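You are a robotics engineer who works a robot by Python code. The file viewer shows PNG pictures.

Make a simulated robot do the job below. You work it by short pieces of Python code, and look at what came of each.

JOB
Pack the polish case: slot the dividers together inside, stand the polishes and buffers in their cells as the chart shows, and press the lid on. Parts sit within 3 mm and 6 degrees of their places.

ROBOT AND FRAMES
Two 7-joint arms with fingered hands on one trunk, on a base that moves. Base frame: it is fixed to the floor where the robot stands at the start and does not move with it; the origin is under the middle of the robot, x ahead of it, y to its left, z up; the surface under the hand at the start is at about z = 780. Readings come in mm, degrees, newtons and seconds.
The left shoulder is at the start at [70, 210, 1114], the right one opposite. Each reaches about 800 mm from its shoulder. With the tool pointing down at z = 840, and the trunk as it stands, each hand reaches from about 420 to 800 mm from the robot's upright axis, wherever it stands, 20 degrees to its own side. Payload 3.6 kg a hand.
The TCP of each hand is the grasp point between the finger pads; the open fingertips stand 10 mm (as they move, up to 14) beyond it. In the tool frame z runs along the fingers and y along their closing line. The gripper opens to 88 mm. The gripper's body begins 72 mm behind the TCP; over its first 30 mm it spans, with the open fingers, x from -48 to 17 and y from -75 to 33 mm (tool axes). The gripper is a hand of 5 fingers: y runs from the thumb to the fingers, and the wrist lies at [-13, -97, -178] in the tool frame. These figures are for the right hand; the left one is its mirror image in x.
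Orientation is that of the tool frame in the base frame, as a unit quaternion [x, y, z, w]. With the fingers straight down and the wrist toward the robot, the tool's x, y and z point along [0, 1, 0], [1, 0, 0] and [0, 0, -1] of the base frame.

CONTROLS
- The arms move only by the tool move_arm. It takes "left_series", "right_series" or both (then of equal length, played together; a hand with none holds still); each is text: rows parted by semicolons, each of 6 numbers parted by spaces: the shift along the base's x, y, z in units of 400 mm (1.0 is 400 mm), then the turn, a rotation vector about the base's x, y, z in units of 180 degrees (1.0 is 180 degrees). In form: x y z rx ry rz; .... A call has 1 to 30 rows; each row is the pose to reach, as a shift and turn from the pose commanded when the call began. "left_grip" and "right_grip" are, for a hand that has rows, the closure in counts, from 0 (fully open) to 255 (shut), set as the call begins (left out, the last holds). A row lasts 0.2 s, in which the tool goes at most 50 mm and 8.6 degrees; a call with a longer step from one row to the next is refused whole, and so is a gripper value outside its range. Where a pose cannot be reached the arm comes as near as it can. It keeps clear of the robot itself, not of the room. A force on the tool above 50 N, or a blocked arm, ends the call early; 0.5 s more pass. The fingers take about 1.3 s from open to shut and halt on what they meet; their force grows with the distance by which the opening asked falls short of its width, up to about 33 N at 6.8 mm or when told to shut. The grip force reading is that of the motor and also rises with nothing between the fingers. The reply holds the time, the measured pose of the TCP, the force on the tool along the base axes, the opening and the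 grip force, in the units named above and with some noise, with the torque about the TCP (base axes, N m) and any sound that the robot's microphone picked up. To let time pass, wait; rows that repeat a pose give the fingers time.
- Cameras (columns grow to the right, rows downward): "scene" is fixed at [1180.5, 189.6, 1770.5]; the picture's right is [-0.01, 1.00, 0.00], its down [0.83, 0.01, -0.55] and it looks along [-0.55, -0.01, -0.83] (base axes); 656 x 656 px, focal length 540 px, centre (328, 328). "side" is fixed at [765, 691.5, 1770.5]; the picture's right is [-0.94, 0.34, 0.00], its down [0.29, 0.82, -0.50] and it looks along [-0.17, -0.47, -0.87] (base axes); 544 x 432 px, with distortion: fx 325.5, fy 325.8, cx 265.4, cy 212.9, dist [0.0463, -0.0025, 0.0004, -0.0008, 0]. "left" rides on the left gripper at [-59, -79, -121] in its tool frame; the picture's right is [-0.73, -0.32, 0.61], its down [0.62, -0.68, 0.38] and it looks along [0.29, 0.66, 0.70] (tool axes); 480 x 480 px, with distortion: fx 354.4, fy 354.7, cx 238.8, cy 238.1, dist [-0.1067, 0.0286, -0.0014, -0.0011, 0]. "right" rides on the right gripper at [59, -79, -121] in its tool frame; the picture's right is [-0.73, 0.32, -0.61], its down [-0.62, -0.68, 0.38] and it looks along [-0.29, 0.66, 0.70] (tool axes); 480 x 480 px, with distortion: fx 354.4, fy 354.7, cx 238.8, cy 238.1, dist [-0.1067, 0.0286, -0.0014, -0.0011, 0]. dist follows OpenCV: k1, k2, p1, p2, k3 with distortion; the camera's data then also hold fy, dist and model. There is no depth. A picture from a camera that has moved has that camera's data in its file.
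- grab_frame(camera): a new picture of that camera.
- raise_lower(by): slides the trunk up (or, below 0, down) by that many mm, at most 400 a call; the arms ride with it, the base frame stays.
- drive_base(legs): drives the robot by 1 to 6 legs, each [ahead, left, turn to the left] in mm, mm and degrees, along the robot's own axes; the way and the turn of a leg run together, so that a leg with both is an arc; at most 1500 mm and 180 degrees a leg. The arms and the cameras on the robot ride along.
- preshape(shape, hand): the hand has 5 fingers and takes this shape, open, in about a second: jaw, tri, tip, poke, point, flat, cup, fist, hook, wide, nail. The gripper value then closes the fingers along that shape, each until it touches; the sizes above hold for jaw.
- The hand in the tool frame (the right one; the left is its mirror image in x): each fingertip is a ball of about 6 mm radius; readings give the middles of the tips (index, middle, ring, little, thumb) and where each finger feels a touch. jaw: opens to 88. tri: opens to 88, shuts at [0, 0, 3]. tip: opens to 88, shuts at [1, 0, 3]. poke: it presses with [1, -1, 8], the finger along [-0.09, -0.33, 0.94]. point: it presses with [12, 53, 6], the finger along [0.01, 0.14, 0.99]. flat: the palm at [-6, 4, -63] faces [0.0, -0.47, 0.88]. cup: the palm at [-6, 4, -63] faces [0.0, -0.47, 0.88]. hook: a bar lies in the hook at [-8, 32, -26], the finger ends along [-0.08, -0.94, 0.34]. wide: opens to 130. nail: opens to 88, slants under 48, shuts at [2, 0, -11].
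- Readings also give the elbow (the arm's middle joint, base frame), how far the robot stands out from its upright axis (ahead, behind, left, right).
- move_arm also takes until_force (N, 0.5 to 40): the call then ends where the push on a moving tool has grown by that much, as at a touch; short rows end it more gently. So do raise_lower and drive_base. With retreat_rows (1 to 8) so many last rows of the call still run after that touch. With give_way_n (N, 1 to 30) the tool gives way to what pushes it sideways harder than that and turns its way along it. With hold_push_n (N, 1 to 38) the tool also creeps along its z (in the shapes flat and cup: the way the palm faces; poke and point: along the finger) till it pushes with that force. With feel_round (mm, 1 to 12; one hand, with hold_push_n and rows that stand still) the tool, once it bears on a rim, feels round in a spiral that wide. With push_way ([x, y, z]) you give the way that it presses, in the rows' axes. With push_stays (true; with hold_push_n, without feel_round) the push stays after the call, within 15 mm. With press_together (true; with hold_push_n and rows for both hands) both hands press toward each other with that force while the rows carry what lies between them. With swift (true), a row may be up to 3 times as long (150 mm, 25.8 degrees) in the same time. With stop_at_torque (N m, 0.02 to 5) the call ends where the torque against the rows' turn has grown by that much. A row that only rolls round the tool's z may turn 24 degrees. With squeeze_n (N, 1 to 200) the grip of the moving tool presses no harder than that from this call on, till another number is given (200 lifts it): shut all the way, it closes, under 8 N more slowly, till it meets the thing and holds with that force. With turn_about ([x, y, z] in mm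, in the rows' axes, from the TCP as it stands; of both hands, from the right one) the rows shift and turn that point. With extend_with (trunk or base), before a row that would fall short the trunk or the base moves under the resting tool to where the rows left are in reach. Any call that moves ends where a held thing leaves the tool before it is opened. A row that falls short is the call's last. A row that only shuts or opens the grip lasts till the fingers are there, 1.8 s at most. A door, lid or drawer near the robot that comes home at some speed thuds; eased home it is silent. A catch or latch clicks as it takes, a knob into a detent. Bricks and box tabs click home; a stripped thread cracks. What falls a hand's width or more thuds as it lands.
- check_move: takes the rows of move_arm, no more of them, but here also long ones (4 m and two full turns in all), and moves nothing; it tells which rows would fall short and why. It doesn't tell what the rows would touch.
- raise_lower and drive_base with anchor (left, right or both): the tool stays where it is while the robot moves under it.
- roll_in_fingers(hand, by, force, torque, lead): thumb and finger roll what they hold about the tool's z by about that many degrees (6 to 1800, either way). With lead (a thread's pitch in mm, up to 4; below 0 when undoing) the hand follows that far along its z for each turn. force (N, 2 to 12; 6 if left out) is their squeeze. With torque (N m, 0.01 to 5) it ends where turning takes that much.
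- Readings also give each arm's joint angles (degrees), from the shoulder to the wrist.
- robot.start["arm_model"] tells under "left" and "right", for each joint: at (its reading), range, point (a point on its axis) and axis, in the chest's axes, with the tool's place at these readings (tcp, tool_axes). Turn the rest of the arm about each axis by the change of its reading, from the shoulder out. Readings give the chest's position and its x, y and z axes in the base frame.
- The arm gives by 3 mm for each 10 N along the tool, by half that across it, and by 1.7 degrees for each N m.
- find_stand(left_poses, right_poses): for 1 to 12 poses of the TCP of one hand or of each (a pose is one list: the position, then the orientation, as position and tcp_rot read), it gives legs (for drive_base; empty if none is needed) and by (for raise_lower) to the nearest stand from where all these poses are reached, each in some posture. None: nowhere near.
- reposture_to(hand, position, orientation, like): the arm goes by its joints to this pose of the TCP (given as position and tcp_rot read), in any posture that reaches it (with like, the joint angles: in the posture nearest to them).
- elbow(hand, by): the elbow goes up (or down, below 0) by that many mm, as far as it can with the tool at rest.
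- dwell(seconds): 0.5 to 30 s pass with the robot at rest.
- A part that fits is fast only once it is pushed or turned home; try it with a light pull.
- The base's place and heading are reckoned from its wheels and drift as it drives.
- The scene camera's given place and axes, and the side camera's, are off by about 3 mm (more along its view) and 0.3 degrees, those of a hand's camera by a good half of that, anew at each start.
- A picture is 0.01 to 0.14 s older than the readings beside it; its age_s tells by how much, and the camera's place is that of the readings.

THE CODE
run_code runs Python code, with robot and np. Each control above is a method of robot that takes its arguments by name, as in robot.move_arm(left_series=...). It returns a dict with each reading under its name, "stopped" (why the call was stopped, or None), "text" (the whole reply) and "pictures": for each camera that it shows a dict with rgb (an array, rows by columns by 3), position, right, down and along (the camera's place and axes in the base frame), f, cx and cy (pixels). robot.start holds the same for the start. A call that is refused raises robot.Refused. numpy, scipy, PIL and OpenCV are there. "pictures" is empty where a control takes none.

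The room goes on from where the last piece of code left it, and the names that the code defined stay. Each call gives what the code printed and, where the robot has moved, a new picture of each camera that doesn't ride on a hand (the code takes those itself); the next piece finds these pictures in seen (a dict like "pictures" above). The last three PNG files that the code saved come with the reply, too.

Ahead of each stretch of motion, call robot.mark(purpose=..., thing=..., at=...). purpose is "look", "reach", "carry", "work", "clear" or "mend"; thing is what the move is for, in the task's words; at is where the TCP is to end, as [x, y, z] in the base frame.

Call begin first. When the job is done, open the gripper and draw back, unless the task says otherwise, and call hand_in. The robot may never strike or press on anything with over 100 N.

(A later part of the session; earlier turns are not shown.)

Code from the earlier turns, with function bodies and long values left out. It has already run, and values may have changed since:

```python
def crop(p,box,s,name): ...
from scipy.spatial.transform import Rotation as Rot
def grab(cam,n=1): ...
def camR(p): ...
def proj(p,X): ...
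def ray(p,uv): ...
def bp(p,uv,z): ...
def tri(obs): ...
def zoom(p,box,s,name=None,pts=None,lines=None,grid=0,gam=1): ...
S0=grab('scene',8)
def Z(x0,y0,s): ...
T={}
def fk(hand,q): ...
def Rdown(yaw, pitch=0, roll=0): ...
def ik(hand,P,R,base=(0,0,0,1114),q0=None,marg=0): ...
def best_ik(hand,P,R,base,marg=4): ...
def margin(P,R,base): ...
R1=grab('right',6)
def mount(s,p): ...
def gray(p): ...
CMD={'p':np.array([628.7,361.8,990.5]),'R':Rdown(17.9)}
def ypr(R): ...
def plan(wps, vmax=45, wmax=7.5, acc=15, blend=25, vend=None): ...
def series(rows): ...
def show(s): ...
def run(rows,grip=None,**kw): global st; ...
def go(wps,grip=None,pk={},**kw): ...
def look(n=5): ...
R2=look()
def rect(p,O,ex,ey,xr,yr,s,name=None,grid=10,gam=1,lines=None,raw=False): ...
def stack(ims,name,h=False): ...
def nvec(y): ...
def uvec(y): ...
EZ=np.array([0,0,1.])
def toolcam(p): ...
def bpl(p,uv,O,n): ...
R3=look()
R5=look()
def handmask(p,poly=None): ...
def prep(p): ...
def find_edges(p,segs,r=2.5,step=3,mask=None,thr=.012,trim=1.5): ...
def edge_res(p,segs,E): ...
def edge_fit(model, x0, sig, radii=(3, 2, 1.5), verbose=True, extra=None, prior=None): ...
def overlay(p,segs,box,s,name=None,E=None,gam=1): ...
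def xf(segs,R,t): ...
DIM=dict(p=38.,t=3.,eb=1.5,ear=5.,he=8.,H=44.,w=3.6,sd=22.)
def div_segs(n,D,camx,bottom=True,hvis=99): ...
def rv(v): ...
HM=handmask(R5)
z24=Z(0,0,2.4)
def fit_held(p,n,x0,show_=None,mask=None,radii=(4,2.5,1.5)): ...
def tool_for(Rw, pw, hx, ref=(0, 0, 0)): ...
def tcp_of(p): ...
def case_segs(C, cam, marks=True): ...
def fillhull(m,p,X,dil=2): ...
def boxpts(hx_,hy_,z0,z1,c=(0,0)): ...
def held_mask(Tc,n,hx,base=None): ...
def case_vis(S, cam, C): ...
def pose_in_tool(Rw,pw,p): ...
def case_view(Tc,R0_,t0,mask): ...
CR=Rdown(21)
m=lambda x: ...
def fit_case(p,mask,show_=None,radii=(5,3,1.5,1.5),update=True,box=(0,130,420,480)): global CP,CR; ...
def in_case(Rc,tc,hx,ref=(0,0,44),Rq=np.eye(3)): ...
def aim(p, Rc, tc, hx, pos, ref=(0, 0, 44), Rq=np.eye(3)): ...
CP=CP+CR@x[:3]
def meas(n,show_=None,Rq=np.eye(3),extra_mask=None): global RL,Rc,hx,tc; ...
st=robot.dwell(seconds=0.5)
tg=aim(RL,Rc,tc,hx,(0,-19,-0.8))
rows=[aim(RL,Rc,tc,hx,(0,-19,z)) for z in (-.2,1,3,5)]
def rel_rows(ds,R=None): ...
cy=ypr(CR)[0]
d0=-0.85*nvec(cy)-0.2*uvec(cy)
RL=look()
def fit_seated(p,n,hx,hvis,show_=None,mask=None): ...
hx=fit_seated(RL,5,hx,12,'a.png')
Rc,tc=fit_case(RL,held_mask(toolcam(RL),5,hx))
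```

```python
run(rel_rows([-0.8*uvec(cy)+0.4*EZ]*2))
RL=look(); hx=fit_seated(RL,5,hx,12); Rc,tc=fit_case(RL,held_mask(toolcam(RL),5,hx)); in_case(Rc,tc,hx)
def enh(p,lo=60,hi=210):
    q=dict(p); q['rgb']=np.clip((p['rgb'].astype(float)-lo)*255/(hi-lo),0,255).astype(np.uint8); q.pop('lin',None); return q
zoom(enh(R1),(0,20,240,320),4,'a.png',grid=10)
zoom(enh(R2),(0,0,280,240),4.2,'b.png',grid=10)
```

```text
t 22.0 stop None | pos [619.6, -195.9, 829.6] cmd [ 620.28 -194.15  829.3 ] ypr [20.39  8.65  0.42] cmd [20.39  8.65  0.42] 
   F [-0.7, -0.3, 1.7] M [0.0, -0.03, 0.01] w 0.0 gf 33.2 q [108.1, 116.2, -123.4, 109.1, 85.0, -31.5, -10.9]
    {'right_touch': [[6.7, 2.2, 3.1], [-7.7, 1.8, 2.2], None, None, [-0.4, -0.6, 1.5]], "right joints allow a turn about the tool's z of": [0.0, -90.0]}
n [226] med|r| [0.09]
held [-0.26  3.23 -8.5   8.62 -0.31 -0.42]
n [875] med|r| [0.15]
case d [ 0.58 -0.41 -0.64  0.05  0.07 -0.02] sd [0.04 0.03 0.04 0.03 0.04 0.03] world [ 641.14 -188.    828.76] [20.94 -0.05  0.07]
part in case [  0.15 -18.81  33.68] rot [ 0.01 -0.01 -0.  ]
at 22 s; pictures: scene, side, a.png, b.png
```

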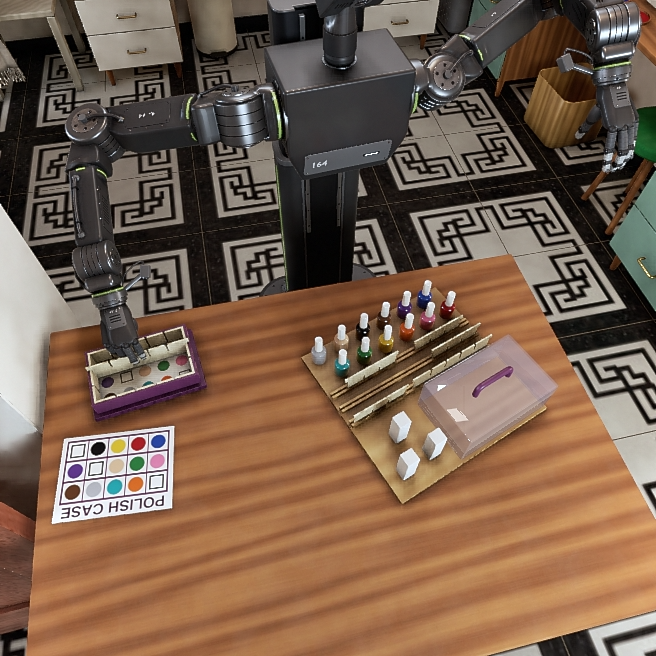

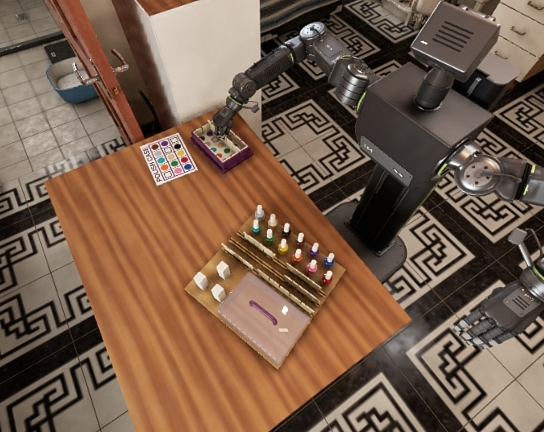

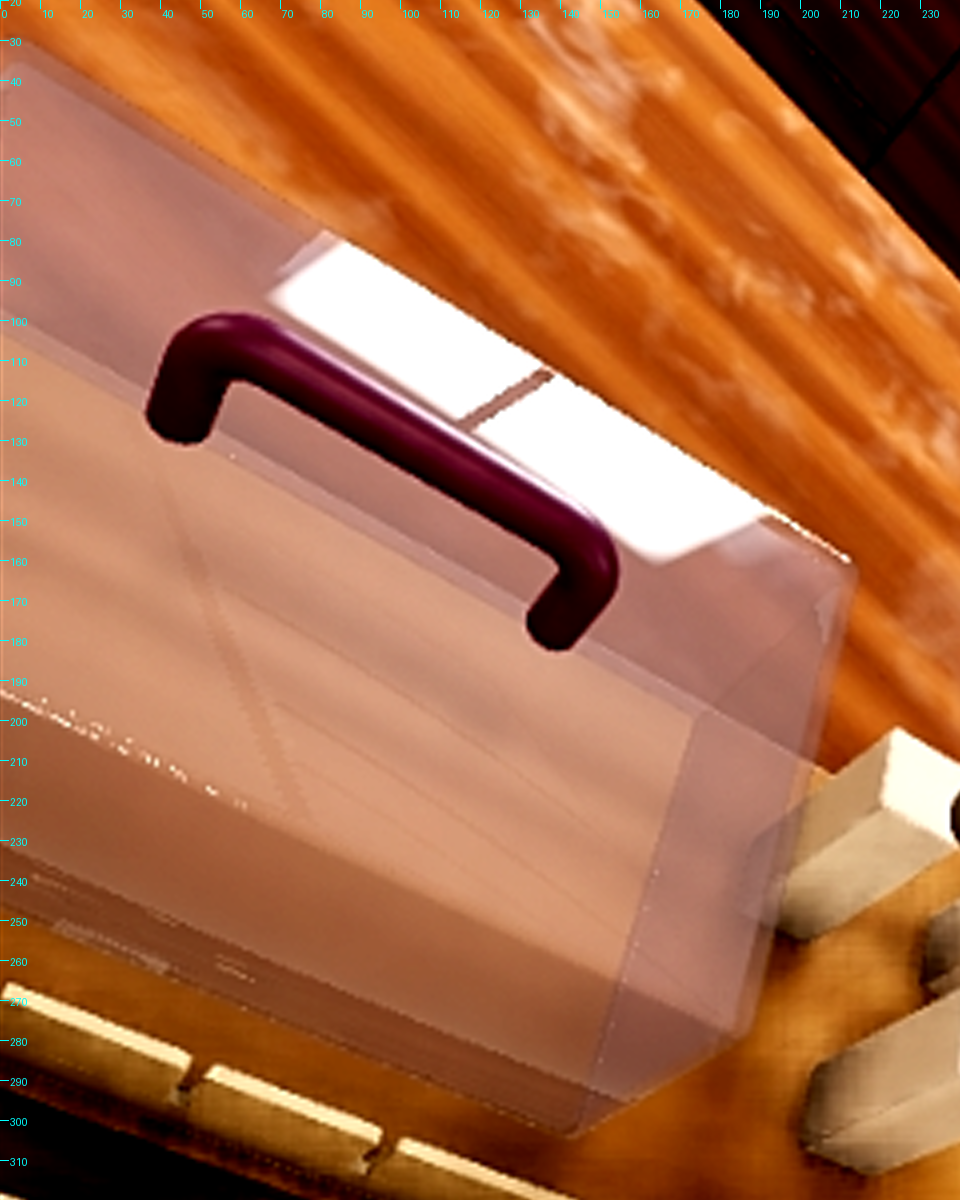

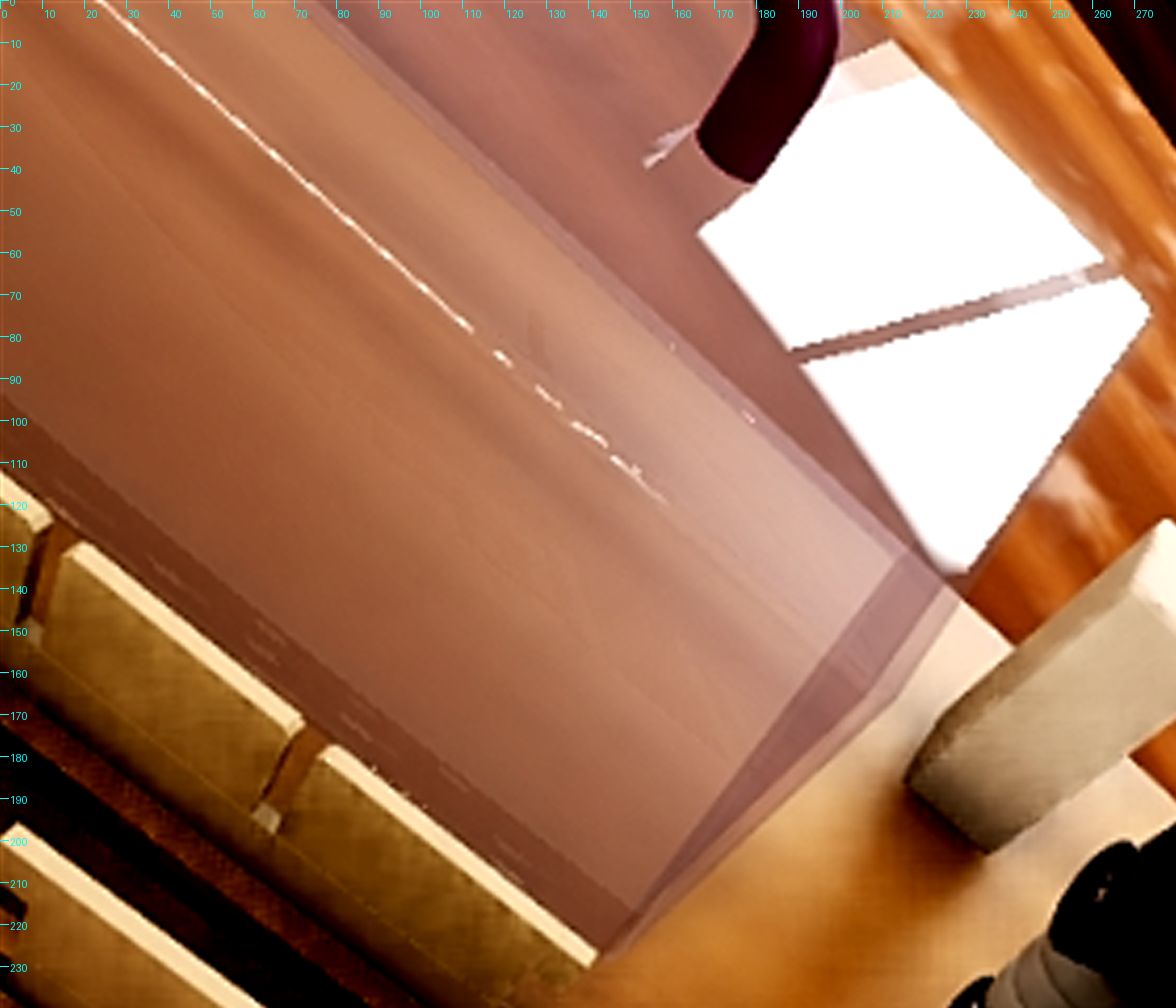

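```python
BY=32.45; B0=np.array([665.9,303.6,0])
def bf(X): X=np.array(X)-B0; return np.array([X@uvec(BY),X@nvec(BY),X[2]])
def fb(u,n,z): return B0+u*uvec(BY)+n*nvec(BY)+z*EZ
for k,o in {'nr_top':[(R1,(187,278)),(R2,(213,165.5))],'fr_top':[(R1,(214,161)),(R2,(274,74)),(R3,z24(785,60)),(R5,z24(581,266))],'nr_bot':[(R1,(143,304.5)),(R2,(143.5,228.5))]}.items():
    X,e=tri(o);print(k,X,bf(X),*e)
for k in('lidA','lidB','lidC','lidD','h1','h2','L2a','L2b','S1a','S1b','S2a','S2b','S3a','S3b','S4a','S4b'): print(k,bf(T[k]))
print(bf(bp(R1,(143,304.5),789)),bf(bp(R2,(143.5,228.5),789)))
def lid_segs(a,b,h):
    return [((-a,b,0),(a,b,0)),((-a,-b,0),(-a,b,0)),((-a,-b,0),(a,-b,0)),((-a,-b,h),(a,-b,h)),((-a,-b,0),(-a,-b,h))]
def lid_w(x): return xf(lid_segs(108,x[3],x[4]),Rdown(x[5]),fb(x[0]+108,x[1]+x[3],x[2]))
stack([overlay(enh(p),lid_w([-61,32,867,70,78,32.45]),(0,0,300,320),2.3) for p in(R1,R2)],'a.png',True)
```

```text
nr_top [701.84 369.44 876.14] [ 36.28  65.65 876.14] [ 1.  -0.2] [-1.5 -0.1]
fr_top [816.38 443.02 874.45] [ 36.9  201.79 874.45] [ 0.6 -0.2] [-0.7  0.2] [-0.4 -0.9] [0.2 0.5]
nr_bot [700.   369.76 792.32] [ 37.53  64.27 792.32] [ 0.3 -0.1] [-0.4  0.1]
lidA [ 34.22  63.21 861.85]
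lidB [249.77  62.16 855.78]
lidC [248.37 203.36 857.09]
lidD [ 35.51 200.2  859.98]
h1 [102.86 131.56 887.3 ]
h2 [177.67 131.68 887.3 ]
L2a [ 40.16  35.39 829.95]
L2b [243.95  34.61 828.91]
S1a [-74.27 -36.06 831.1 ]
S1b [ 53.75 -36.38 828.  ]
S2a [ 96.03 -35.68 828.32]
S2b [224.16 -36.42 827.72]
S3a [114.68  -0.44 828.74]
S3b [242.15  -0.58 828.63]
S4a [-102.82   34.92  830.92]
S4b [ 24.86  35.1  828.59]
[ 36.66  65.37 789.  ] [ 37.02  66.81 789.  ]
at 22 s; pictures: a.png
```

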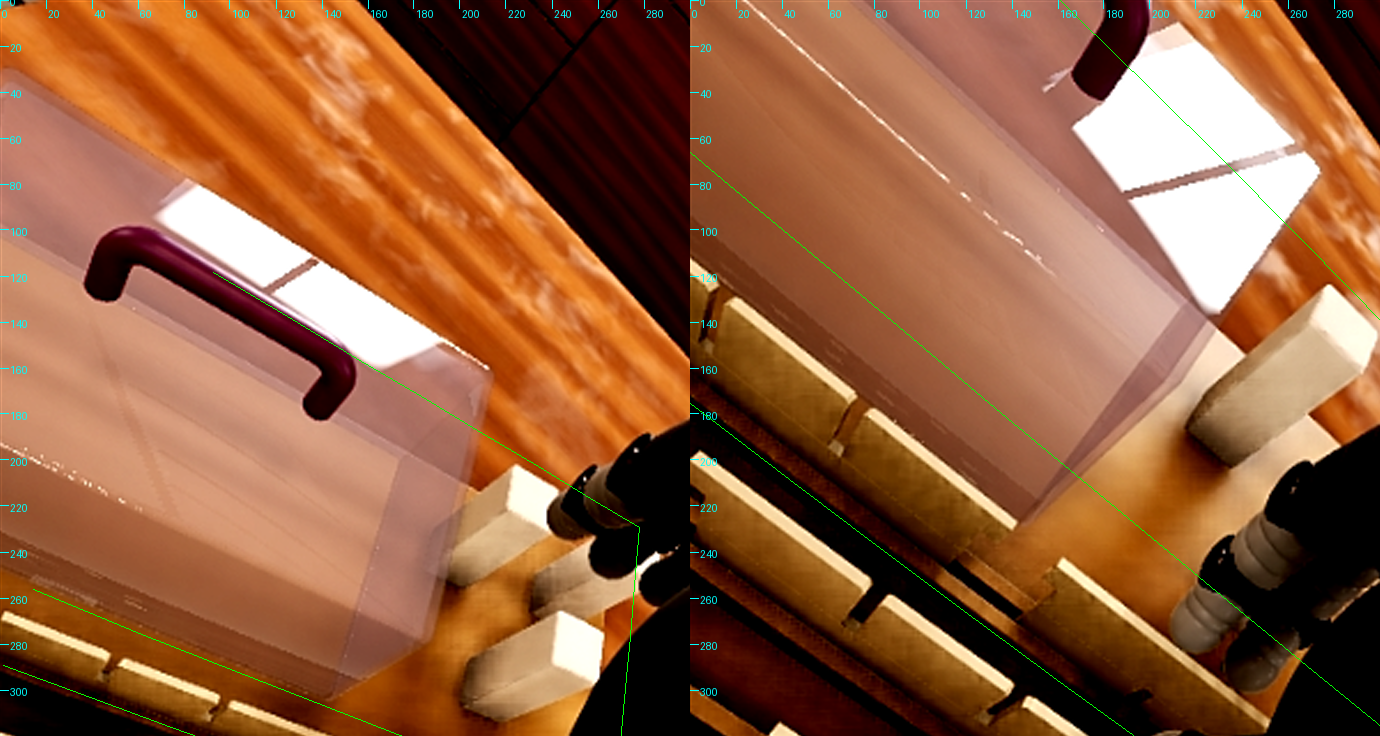

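```python
robot.mark(purpose="clear",thing="long divider",at=list(CMD['p']+[0,0,30]))
run([(CMD['p'],CMD['R'])],grip=233)
print(st['right_fingertips'])
L2c=fb(142,34.2,0)
robot.mark(purpose="reach",thing="long divider",at=[L2c[0],L2c[1],827])
p0=CMD['p'].copy()
rows=plan([(p0+[0,0,75],CMD['R'],45),((635,120,925),Rdown(27,12),150),(L2c+[0,0,925]-60*uvec(BY),Rdown(BY,15),50),(L2c+[0,0,885],Rdown(BY,15))],acc=12)
print(robot.check_move(right_series=series(rows))['text'][:200])
run(rows)
print(st['right_fingertips'])
R8=look()
zoom(R8,(0,0,480,480),2.4,'a.png',grid=20)
```

```text
t 23.5 stop None | pos [619.9, -196.4, 829.1] cmd [ 620.28 -194.15  829.3 ] ypr [20.39  8.65  0.42] cmd [20.39  8.65  0.42] 
   F [-0.4, 0.0, -0.7] M [-0.03, 0.02, 0.01] w 8.6 gf 0.1 q [108.1, 116.2, -123.5, 109.1, 85.0, -31.5, -10.9]
    {'right_mean force': [-0.27, -0.09, 0.89], "right joints allow a turn about the tool's z of": [0.0, -90.0]}
[[8.5, 8.3, 3.2], [-6.7, 10.2, 2.9], [-20.5, -5.9, -49.9], [-30.9, -5.9, -55.0], [0.0, -10.5, 1.9]]
every row is in reach
right fingertips at the last pose, as now bent (base frame): [[623.0, 452.0, 885.0], [631.0, 440.0, 886.0], [614.0, 412.0, 933.0], [619.0, 403.0, 937.0], [611.0, 435.0, 881.0]]
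t 29.2 stop None | pos [617.8, 439.0, 883.4] cmd [618.57 441.78 885.  ] ypr [32.38 14.86 -0.09] cmd [32.45 15.   -0.  ] 
   F [-0.5, -0.2, 0.0] M [0.02, -0.01, 0.04] w 8.7 gf 0.0 q [93.1, 10.4, -108.6, 96.5, 35.1, -64.1, 93.6]
    {"right joints allow a turn about the tool's z of": [80.0, -60.0]}
[[8.5, 8.3, 3.2], [-6.7, 10.2, 2.9], [-21.2, -6.1, -47.2], [-31.7, -7.0, -51.9], [0.0, -10.5, 1.9]]
at 29 s; pictures: scene, side, a.png
```

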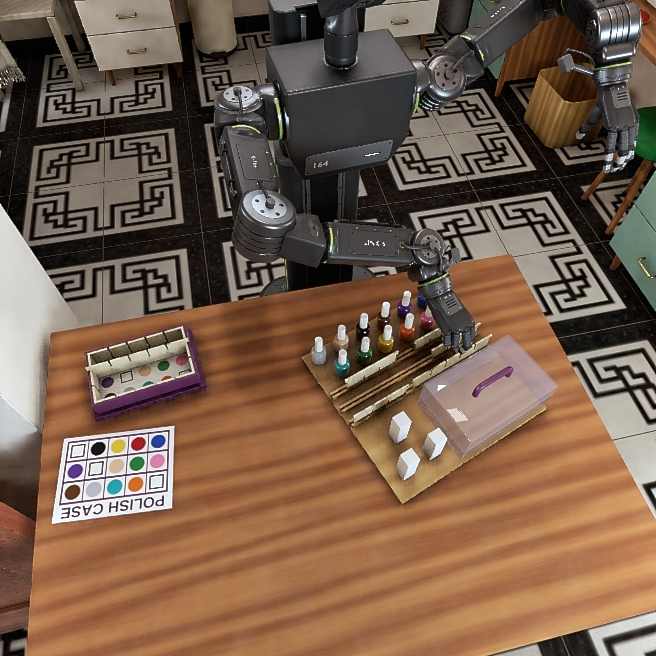

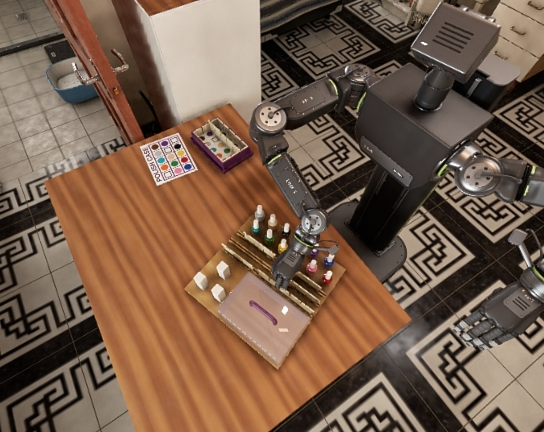

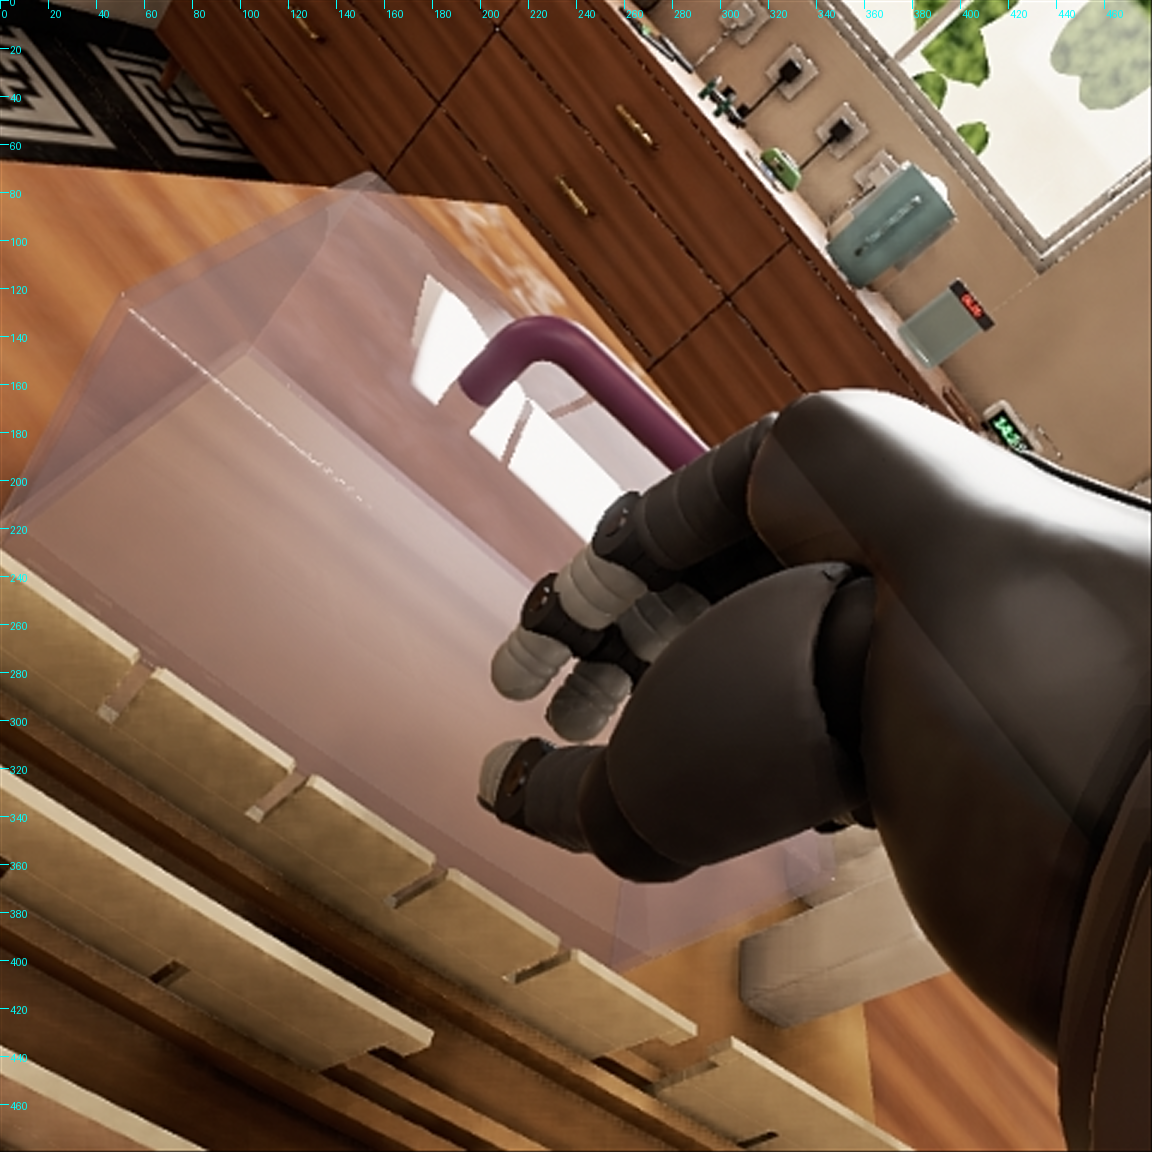

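```python
def fit_rack(p,n,u,nn,show_=None,mask=None,radii=(6,4,2.5,1.5)):
    O=fb(u,nn,833); Rw=Rdown(BY); camx=(p['position']-O)@uvec(BY)
    m=lambda x:[(p,xf(div_segs(n,DIM,camx,False,30),Rw@rv(x[3:6]),O+Rw@x[:3]),HM if mask is None else mask)]
    x,sd,Es=edge_fit(m,np.zeros(6),[3,3,1.5,3,.3,1],radii)
    if show_: overlay(p,m(x)[0][1],(0,130,420,480),3,show_,Es[0])
    print('rack',x,'sd',sd,'tcp-cmd',tcp_of(p)[0]-p['cmd'][0]); return O+Rw@x[:3],Rw@rv(x[3:6])
Pd,Rd=fit_rack(R8,5,142,35,'a.png')
tgt=Pd-0.5*nvec(BY)-6*EZ; d=tgt-tcp_of(R8)[0]; print(bf(tgt),d)
```

```text
n [226] med|r| [0.1]
rack [-0.16  1.97  3.77 -0.97  0.09 -0.16] sd [0.1  0.25 0.34 0.46 0.18 0.13] tcp-cmd [-1.28 -0.91 -0.74]
[141.84  36.47 823.23] [  3.27   1.99 -61.04]
at 29 s; pictures: a.png
```

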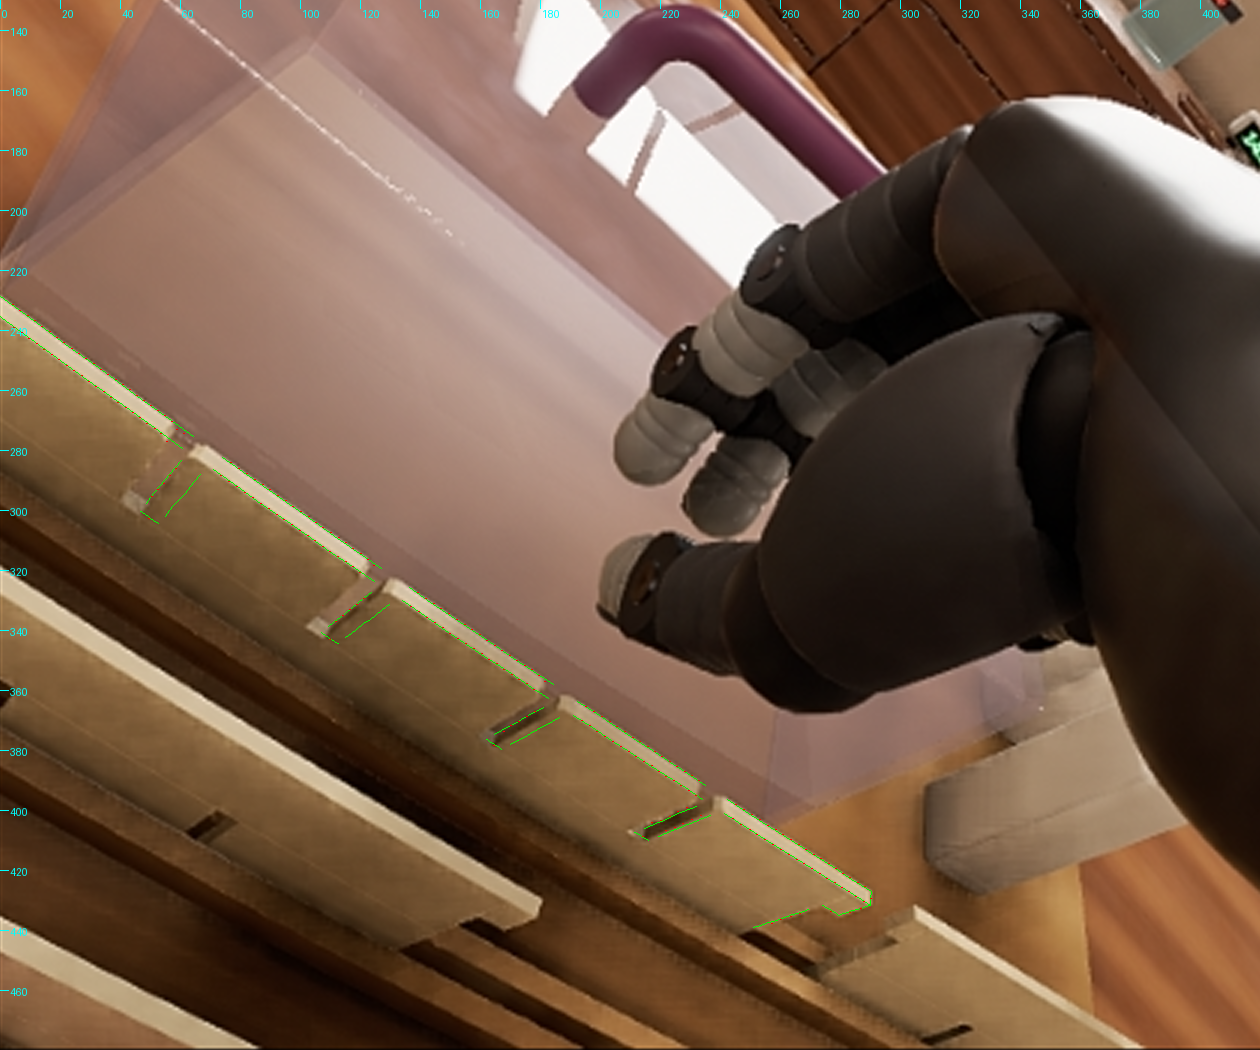

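```python
def fit_rack(p,n,u,nn,show_=None,mask=None,dus=(-3,-1.5,0,1.5,3),dns=(0,)):
    O=fb(u,nn,833); Rw=Rdown(BY); camx=(p['position']-O)@uvec(BY)
    m=lambda x:[(p,xf(div_segs(n,DIM,camx,False,30),Rw@rv(x[3:6]),O+Rw@x[:3]),HM if mask is None else mask)]
    best=None
    for du in dus:
      for dn in dns:
        x,sd,Es=edge_fit(m,[du,dn,0,0,0,0],[3,3,.8,3,.3,1],(4,2.5,1.5,1.2),verbose=False,prior=np.zeros(6))
        r=edge_res(p,m(x)[0][1],Es[0]); sc=(abs(r)<.4).sum()
        if best is None or sc>best[0]: best=(sc,x,sd,Es)
    sc,x,sd,Es=best
    if show_: overlay(p,m(x)[0][1],(0,130,420,480),3,show_,Es[0])
    print('rack',sc,x,'sd',sd,'tcp-cmd',tcp_of(p)[0]-p['cmd'][0]); return O+Rw@x[:3],Rw@rv(x[3:6])
Pd,Rd=fit_rack(R8,5,142,35,'a.png')
tgt=Pd-0.5*nvec(BY)-6*EZ; d=tgt-tcp_of(R8)[0]; print(bf(tgt),d)
```

```text
rack 225 [ 3.67 -0.71  0.15 -0.12  0.05 -0.13] sd [0.09 0.2  0.28 0.39 0.15 0.11] tcp-cmd [-1.28 -0.91 -0.74]
[145.67  33.79 826.85] [ -1.04   3.78 -57.42]
at 29 s; pictures: a.png
```

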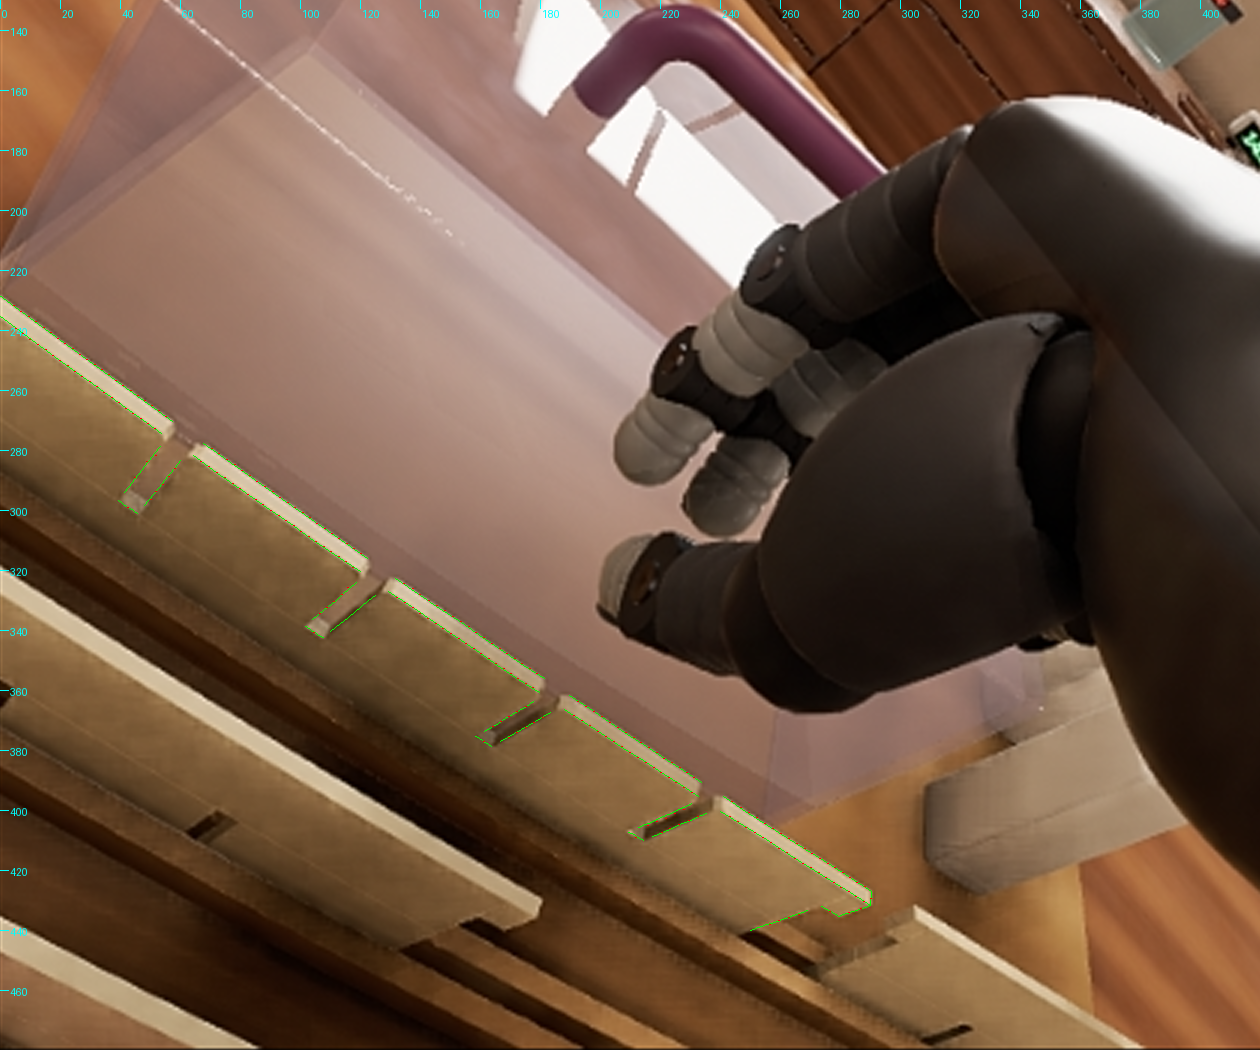

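```python
d=d+0.4*nvec(BY); h=np.array([d[0],d[1],0])
run(rel_rows([h*.5-EZ*6,h-EZ*16,h-EZ*27,h-EZ*37,h-EZ*45,h-EZ*52,d]),until_force=3)
print(st['right_fingertips'])
R9=look()
Pd,Rd=fit_rack(R9,5,145.6,34.3,'a.png',dus=(0,))
print(bf(Pd),bf(tcp_of(R9)[0]))
S9=grab('scene',4)
print(np.abs(S9['rgb'][400:460,480:560].astype(int)-S0['rgb'][400:460,480:560]).mean())
stack([zoom(S0,(410,320,570,470),4),zoom(S9,(410,320,570,470),4)],'b.png',True)
```

```text
t 31.8 stop stopped in row 6 (right hand): the force on the tool changed by as much as was asked; the commanded pose now lies on the row's line, as far along as the tool got | pos [619.3, 442.9, 846.0] cmd [619.3 442.9 846. ] ypr [32.38 14.96 -0.03] cmd [32.38 14.96 -0.03] 
   F [0.5, -0.6, 0.0] M [0.0, -0.02, 0.03] w 8.2 gf 0.0 q [88.2, 8.7, -110.5, 92.7, 30.0, -62.3, 95.5]
    {"right joints allow a turn about the tool's z of": [80.0, -60.0], 'stopped in row 6 (right hand)': "the force on the tool changed by as much as was asked; the commanded pose now lies on the row's line, as far along as the tool got"}
[[8.5, 8.3, 3.2], [-6.6, 9.3, 3.9], [-21.2, -6.1, -47.2], [-31.7, -7.0, -51.9], [0.0, -10.5, 1.9]]
rack 218 [-0.59  0.06 -0.16 -0.62  0.02 -0.21] sd [0.05 0.15 0.16 0.41 0.1  0.09] tcp-cmd [-0.14  1.71  0.24]
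[145.01  34.36 833.16] [144.07  36.22 846.24]
4.853680555555556
at 32 s; pictures: scene, side, a.png, b.png
```

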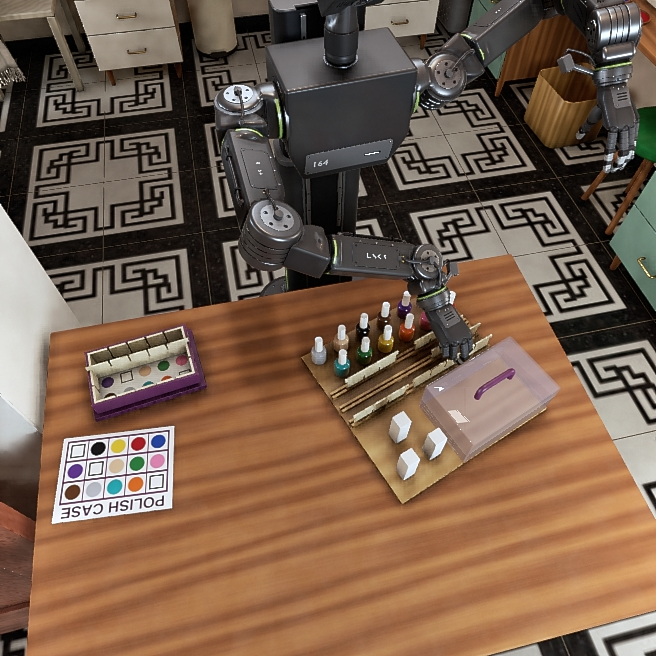

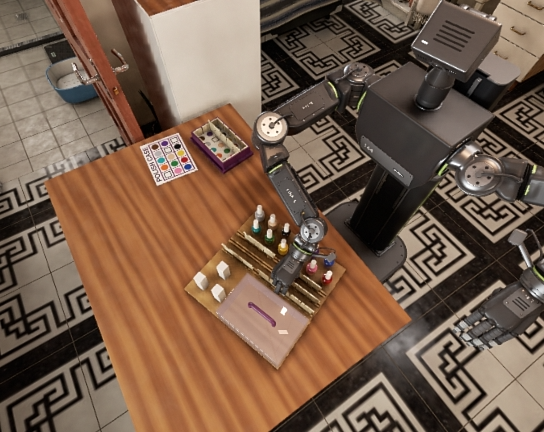

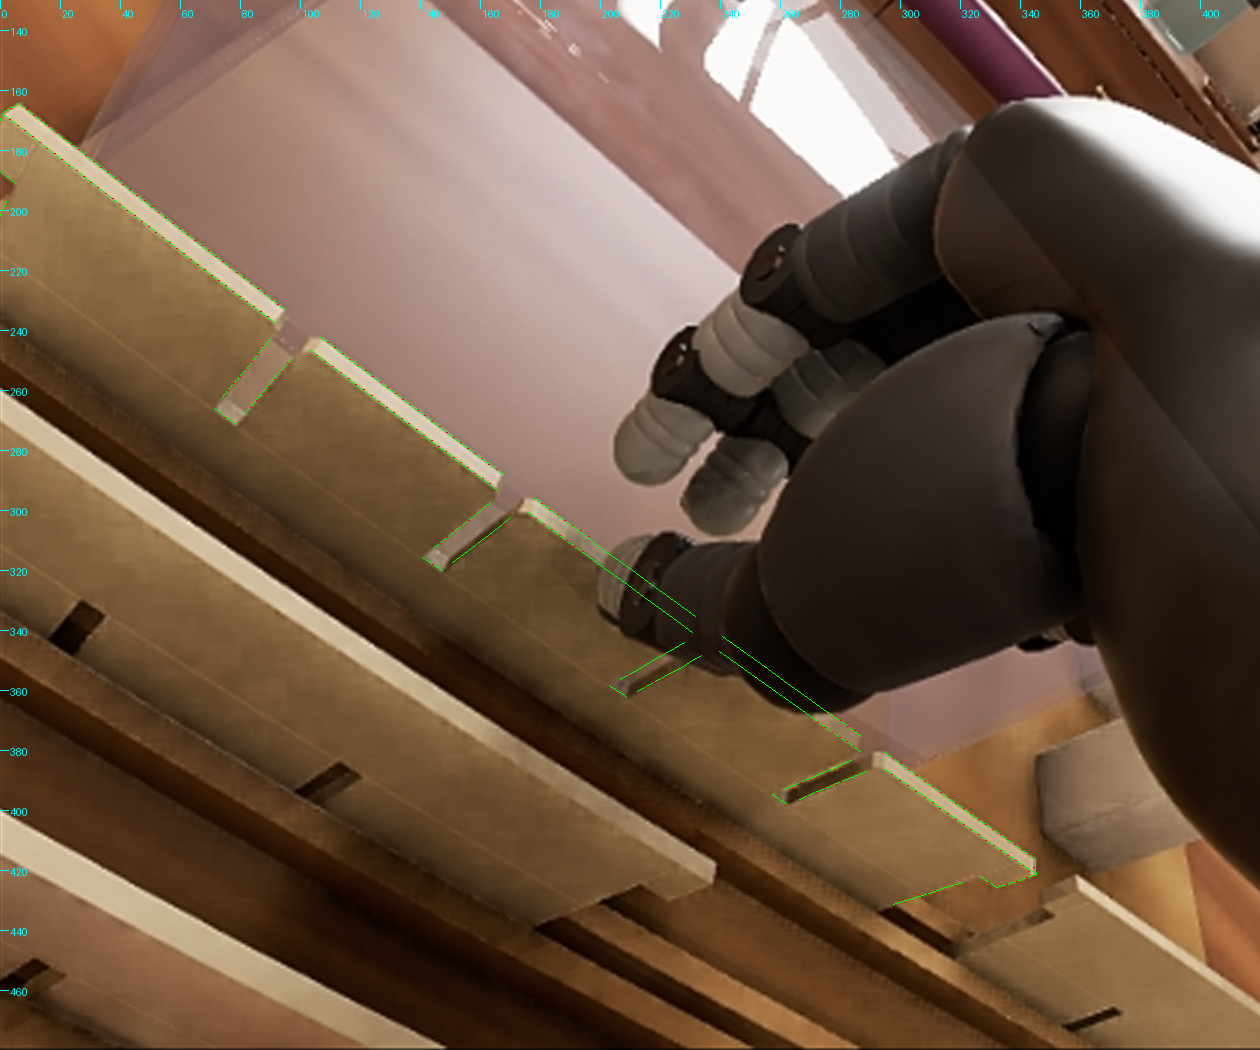

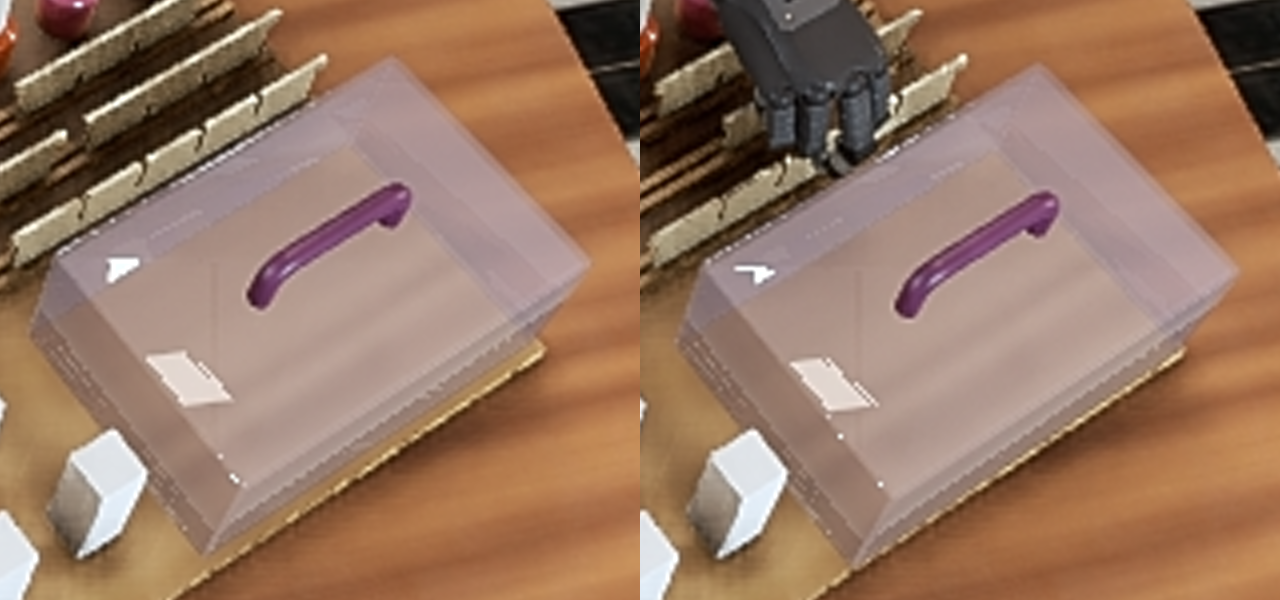

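```python
d=Pd-0.3*nvec(BY)-5.5*EZ-tcp_of(R9)[0]; h=np.array([d[0],d[1],0]); print(d)
Rn=Rot.from_rotvec(-np.radians(2)*uvec(BY)).as_matrix()@CMD['R']; print(ypr(Rn))
run(rel_rows([h-EZ*1,h-EZ*5,h-EZ*10,h-EZ*15,d],Rn),until_force=3)
R10=look()
Pd,Rd=fit_rack(R10,5,145,34.3,'a.png',dus=(0,))
print(bf(Pd),bf(tcp_of(R10)[0]))
S10=grab('scene',4)
stack([zoom(S9,(410,320,570,470),4),zoom(S10,(410,320,570,470),4)],'b.png',True)
```

```text
[ -2.33  -0.37 -18.58]
[32.38 16.96 -0.03]
t 33.4 stop None | pos [616.5, 441.8, 827.3] cmd [616.97 442.53 827.42] ypr [32.43 16.93  0.24] cmd [32.38 16.96 -0.03] 
   F [0.1, -0.5, -0.4] M [0.01, -0.03, -0.02] w 8.9 gf 0.0 q [85.1, 8.6, -111.5, 92.6, 24.1, -62.7, 98.6]
    {"right joints allow a turn about the tool's z of": [80.0, -140.0]}
rack 231 [ 0.34 -0.   -0.33 -0.61 -0.01 -0.14] sd [0.04 0.1  0.08 0.33 0.05 0.06] tcp-cmd [-1.46  1.5   0.21]
[145.34  34.3  833.33] [145.54  32.83 827.63]
at 33 s; pictures: scene, side, a.png, b.png
```

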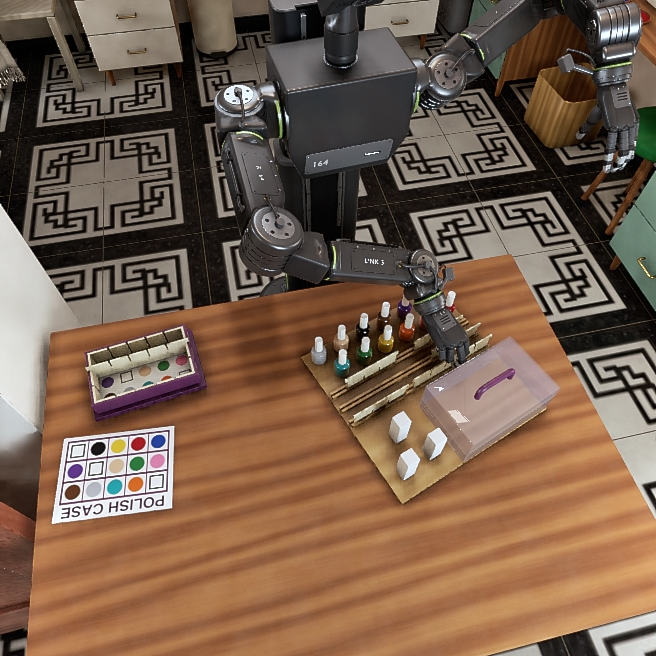

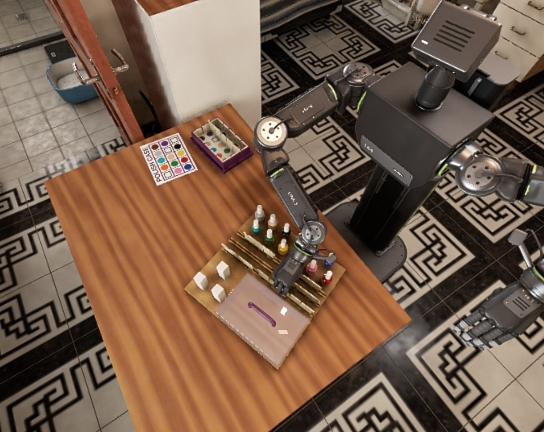

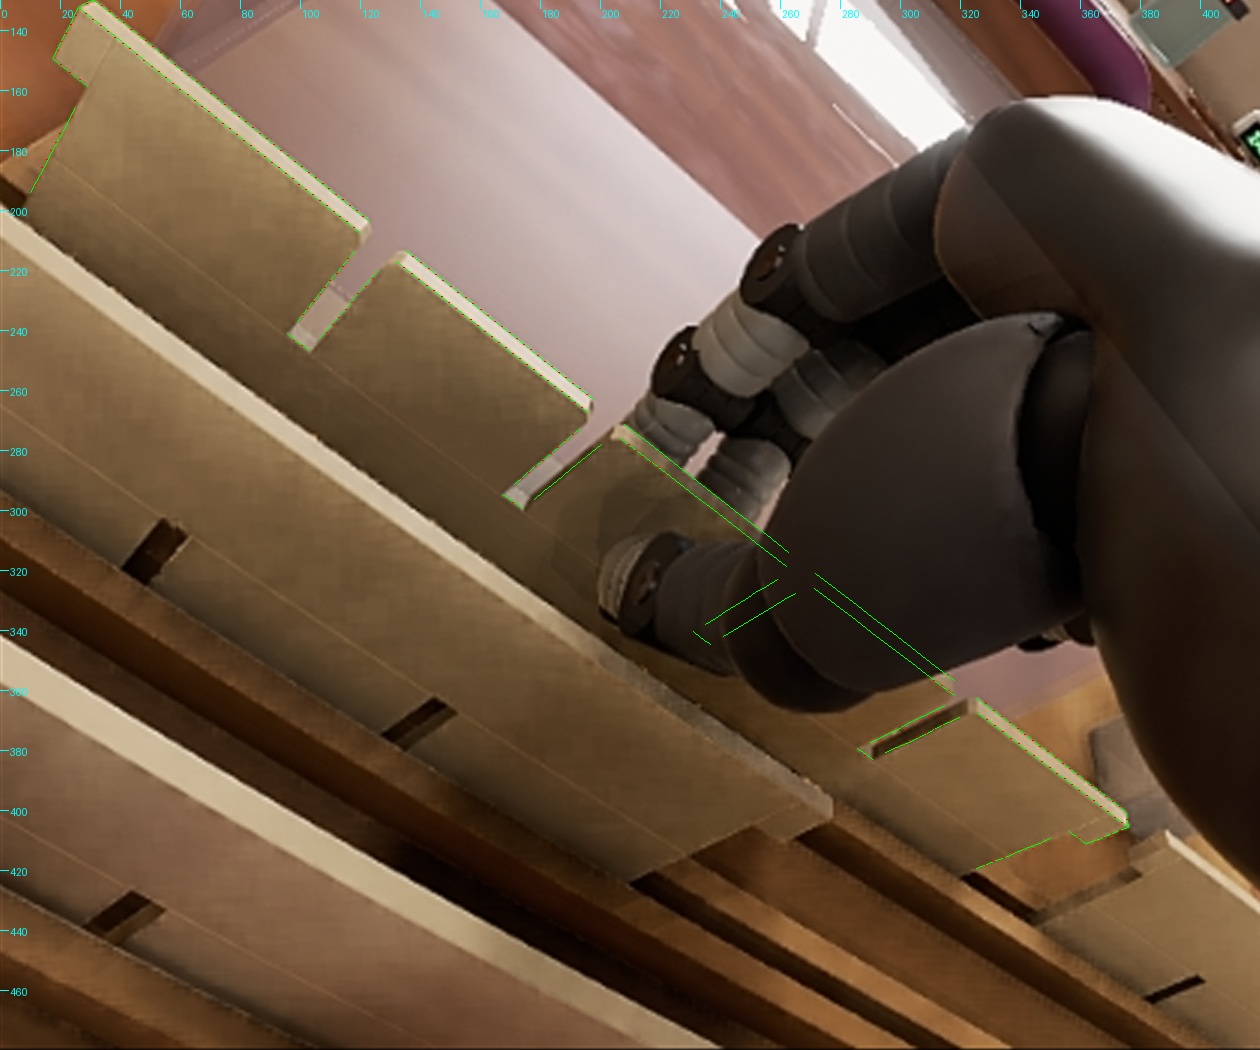

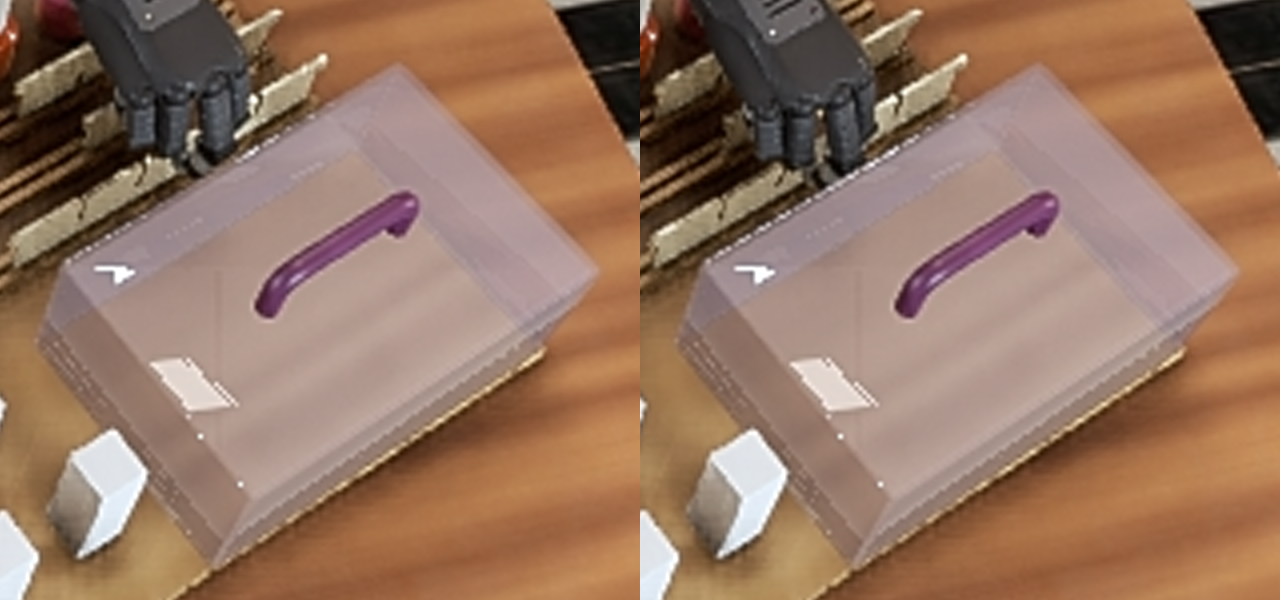

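```python
run([(CMD['p'],CMD['R'])],grip=255)
print(st['right_fingertips'])
p0=CMD['p'].copy(); cy=ypr(CR)[0]
hx0=np.array([0,2.5,-6.5,10,0,0.])
P_,R_=tool_for(CR,CP+19*nvec(cy)+[0,0,24],hx0,(0,0,44))
robot.mark(purpose="carry",thing="long divider",at=list(P_-[0,0,58]))
rows=plan([(p0+[0,0,105]-3*nvec(BY),CMD['R'],35),((665,130,930),Rdown(27,13),150),(P_+[0,0,35],R_,30),(P_,R_)],acc=9)
run(rows)
RL=look()
def fit_held_ms(p,n,x0,show_=None,das=(-6,-3,0,3,6),dzs=(0,),dxs=(0,)):
    Tc=toolcam(p); m=lambda x:[(Tc,xf(div_segs(n,DIM,58-x0[0]),rv(x[3:6]),x[:3]),HM)]; best=None
    for da in das:
      for dz in dzs:
       for dx in dxs:
        x=np.array(x0,float)+[dx,np.radians(da)*9,dz,da,0,0]
        x,sd,Es=edge_fit(m,x,[5]*6,(5,3,1.5),verbose=False); sc=(abs(edge_res(Tc,m(x)[0][1],Es[0]))<.4).sum()
        if best is None or sc>best[0]: best=(sc,x,sd,Es)
    sc,x,sd,Es=best; print('held',sc,x,'sd',sd)
    if show_: overlay(Tc,m(x)[0][1],(0,100,420,480),3,show_,Es[0])
    return x
hx=fit_held_ms(RL,5,hx0,'a.png')
```

```text
t 34.5 stop None | pos [614.9, 443.0, 828.3] cmd [616.97 442.53 827.42] ypr [32.44 16.83  0.19] cmd [32.38 16.96 -0.03] 
   F [-0.7, 0.6, 0.4] M [-0.02, -0.01, 0.01] w 0.5 gf 32.9 q [85.1, 8.6, -111.4, 92.7, 24.1, -62.7, 98.5]
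    {'right_mean force': [-0.47, -0.17, 0.41], 'right_touch': [[6.1, 3.3, 2.2], [-6.8, 1.6, 1.4], None, None, [-0.2, -0.9, 2.2]], "right joints allow a turn about the tool's z of": [80.0, -140.0]}
[[6.0, 5.7, 3.5], [-6.8, 4.8, 2.4], [-21.2, -6.5, -49.0], [-29.9, -7.3, -53.5], [-0.7, -4.1, 1.4]]
t 40.1 stop None | pos [655.6, -180.2, 889.4] cmd [ 657.63 -181.68  889.93] ypr [21.07  9.86  0.23] cmd [20.94 10.   -0.  ] 
   F [-0.1, -0.3, 0.0] M [-0.01, -0.04, 0.03] w 0.0 gf 32.9 q [110.0, 111.5, -115.7, 108.9, 85.6, -39.0, -6.2]
    {'right_touch': [[6.7, 2.0, 2.8], [-7.2, 2.1, 1.2], None, None, [0.0, -1.1, 2.0]], "right joints allow a turn about the tool's z of": [70.0, -80.0]}
held 343 [-0.45  4.1  -6.1  13.94 -0.39 -0.67] sd [0.04 0.05 0.07 0.06 0.04 0.04]
at 40 s; pictures: scene, side, a.png
```

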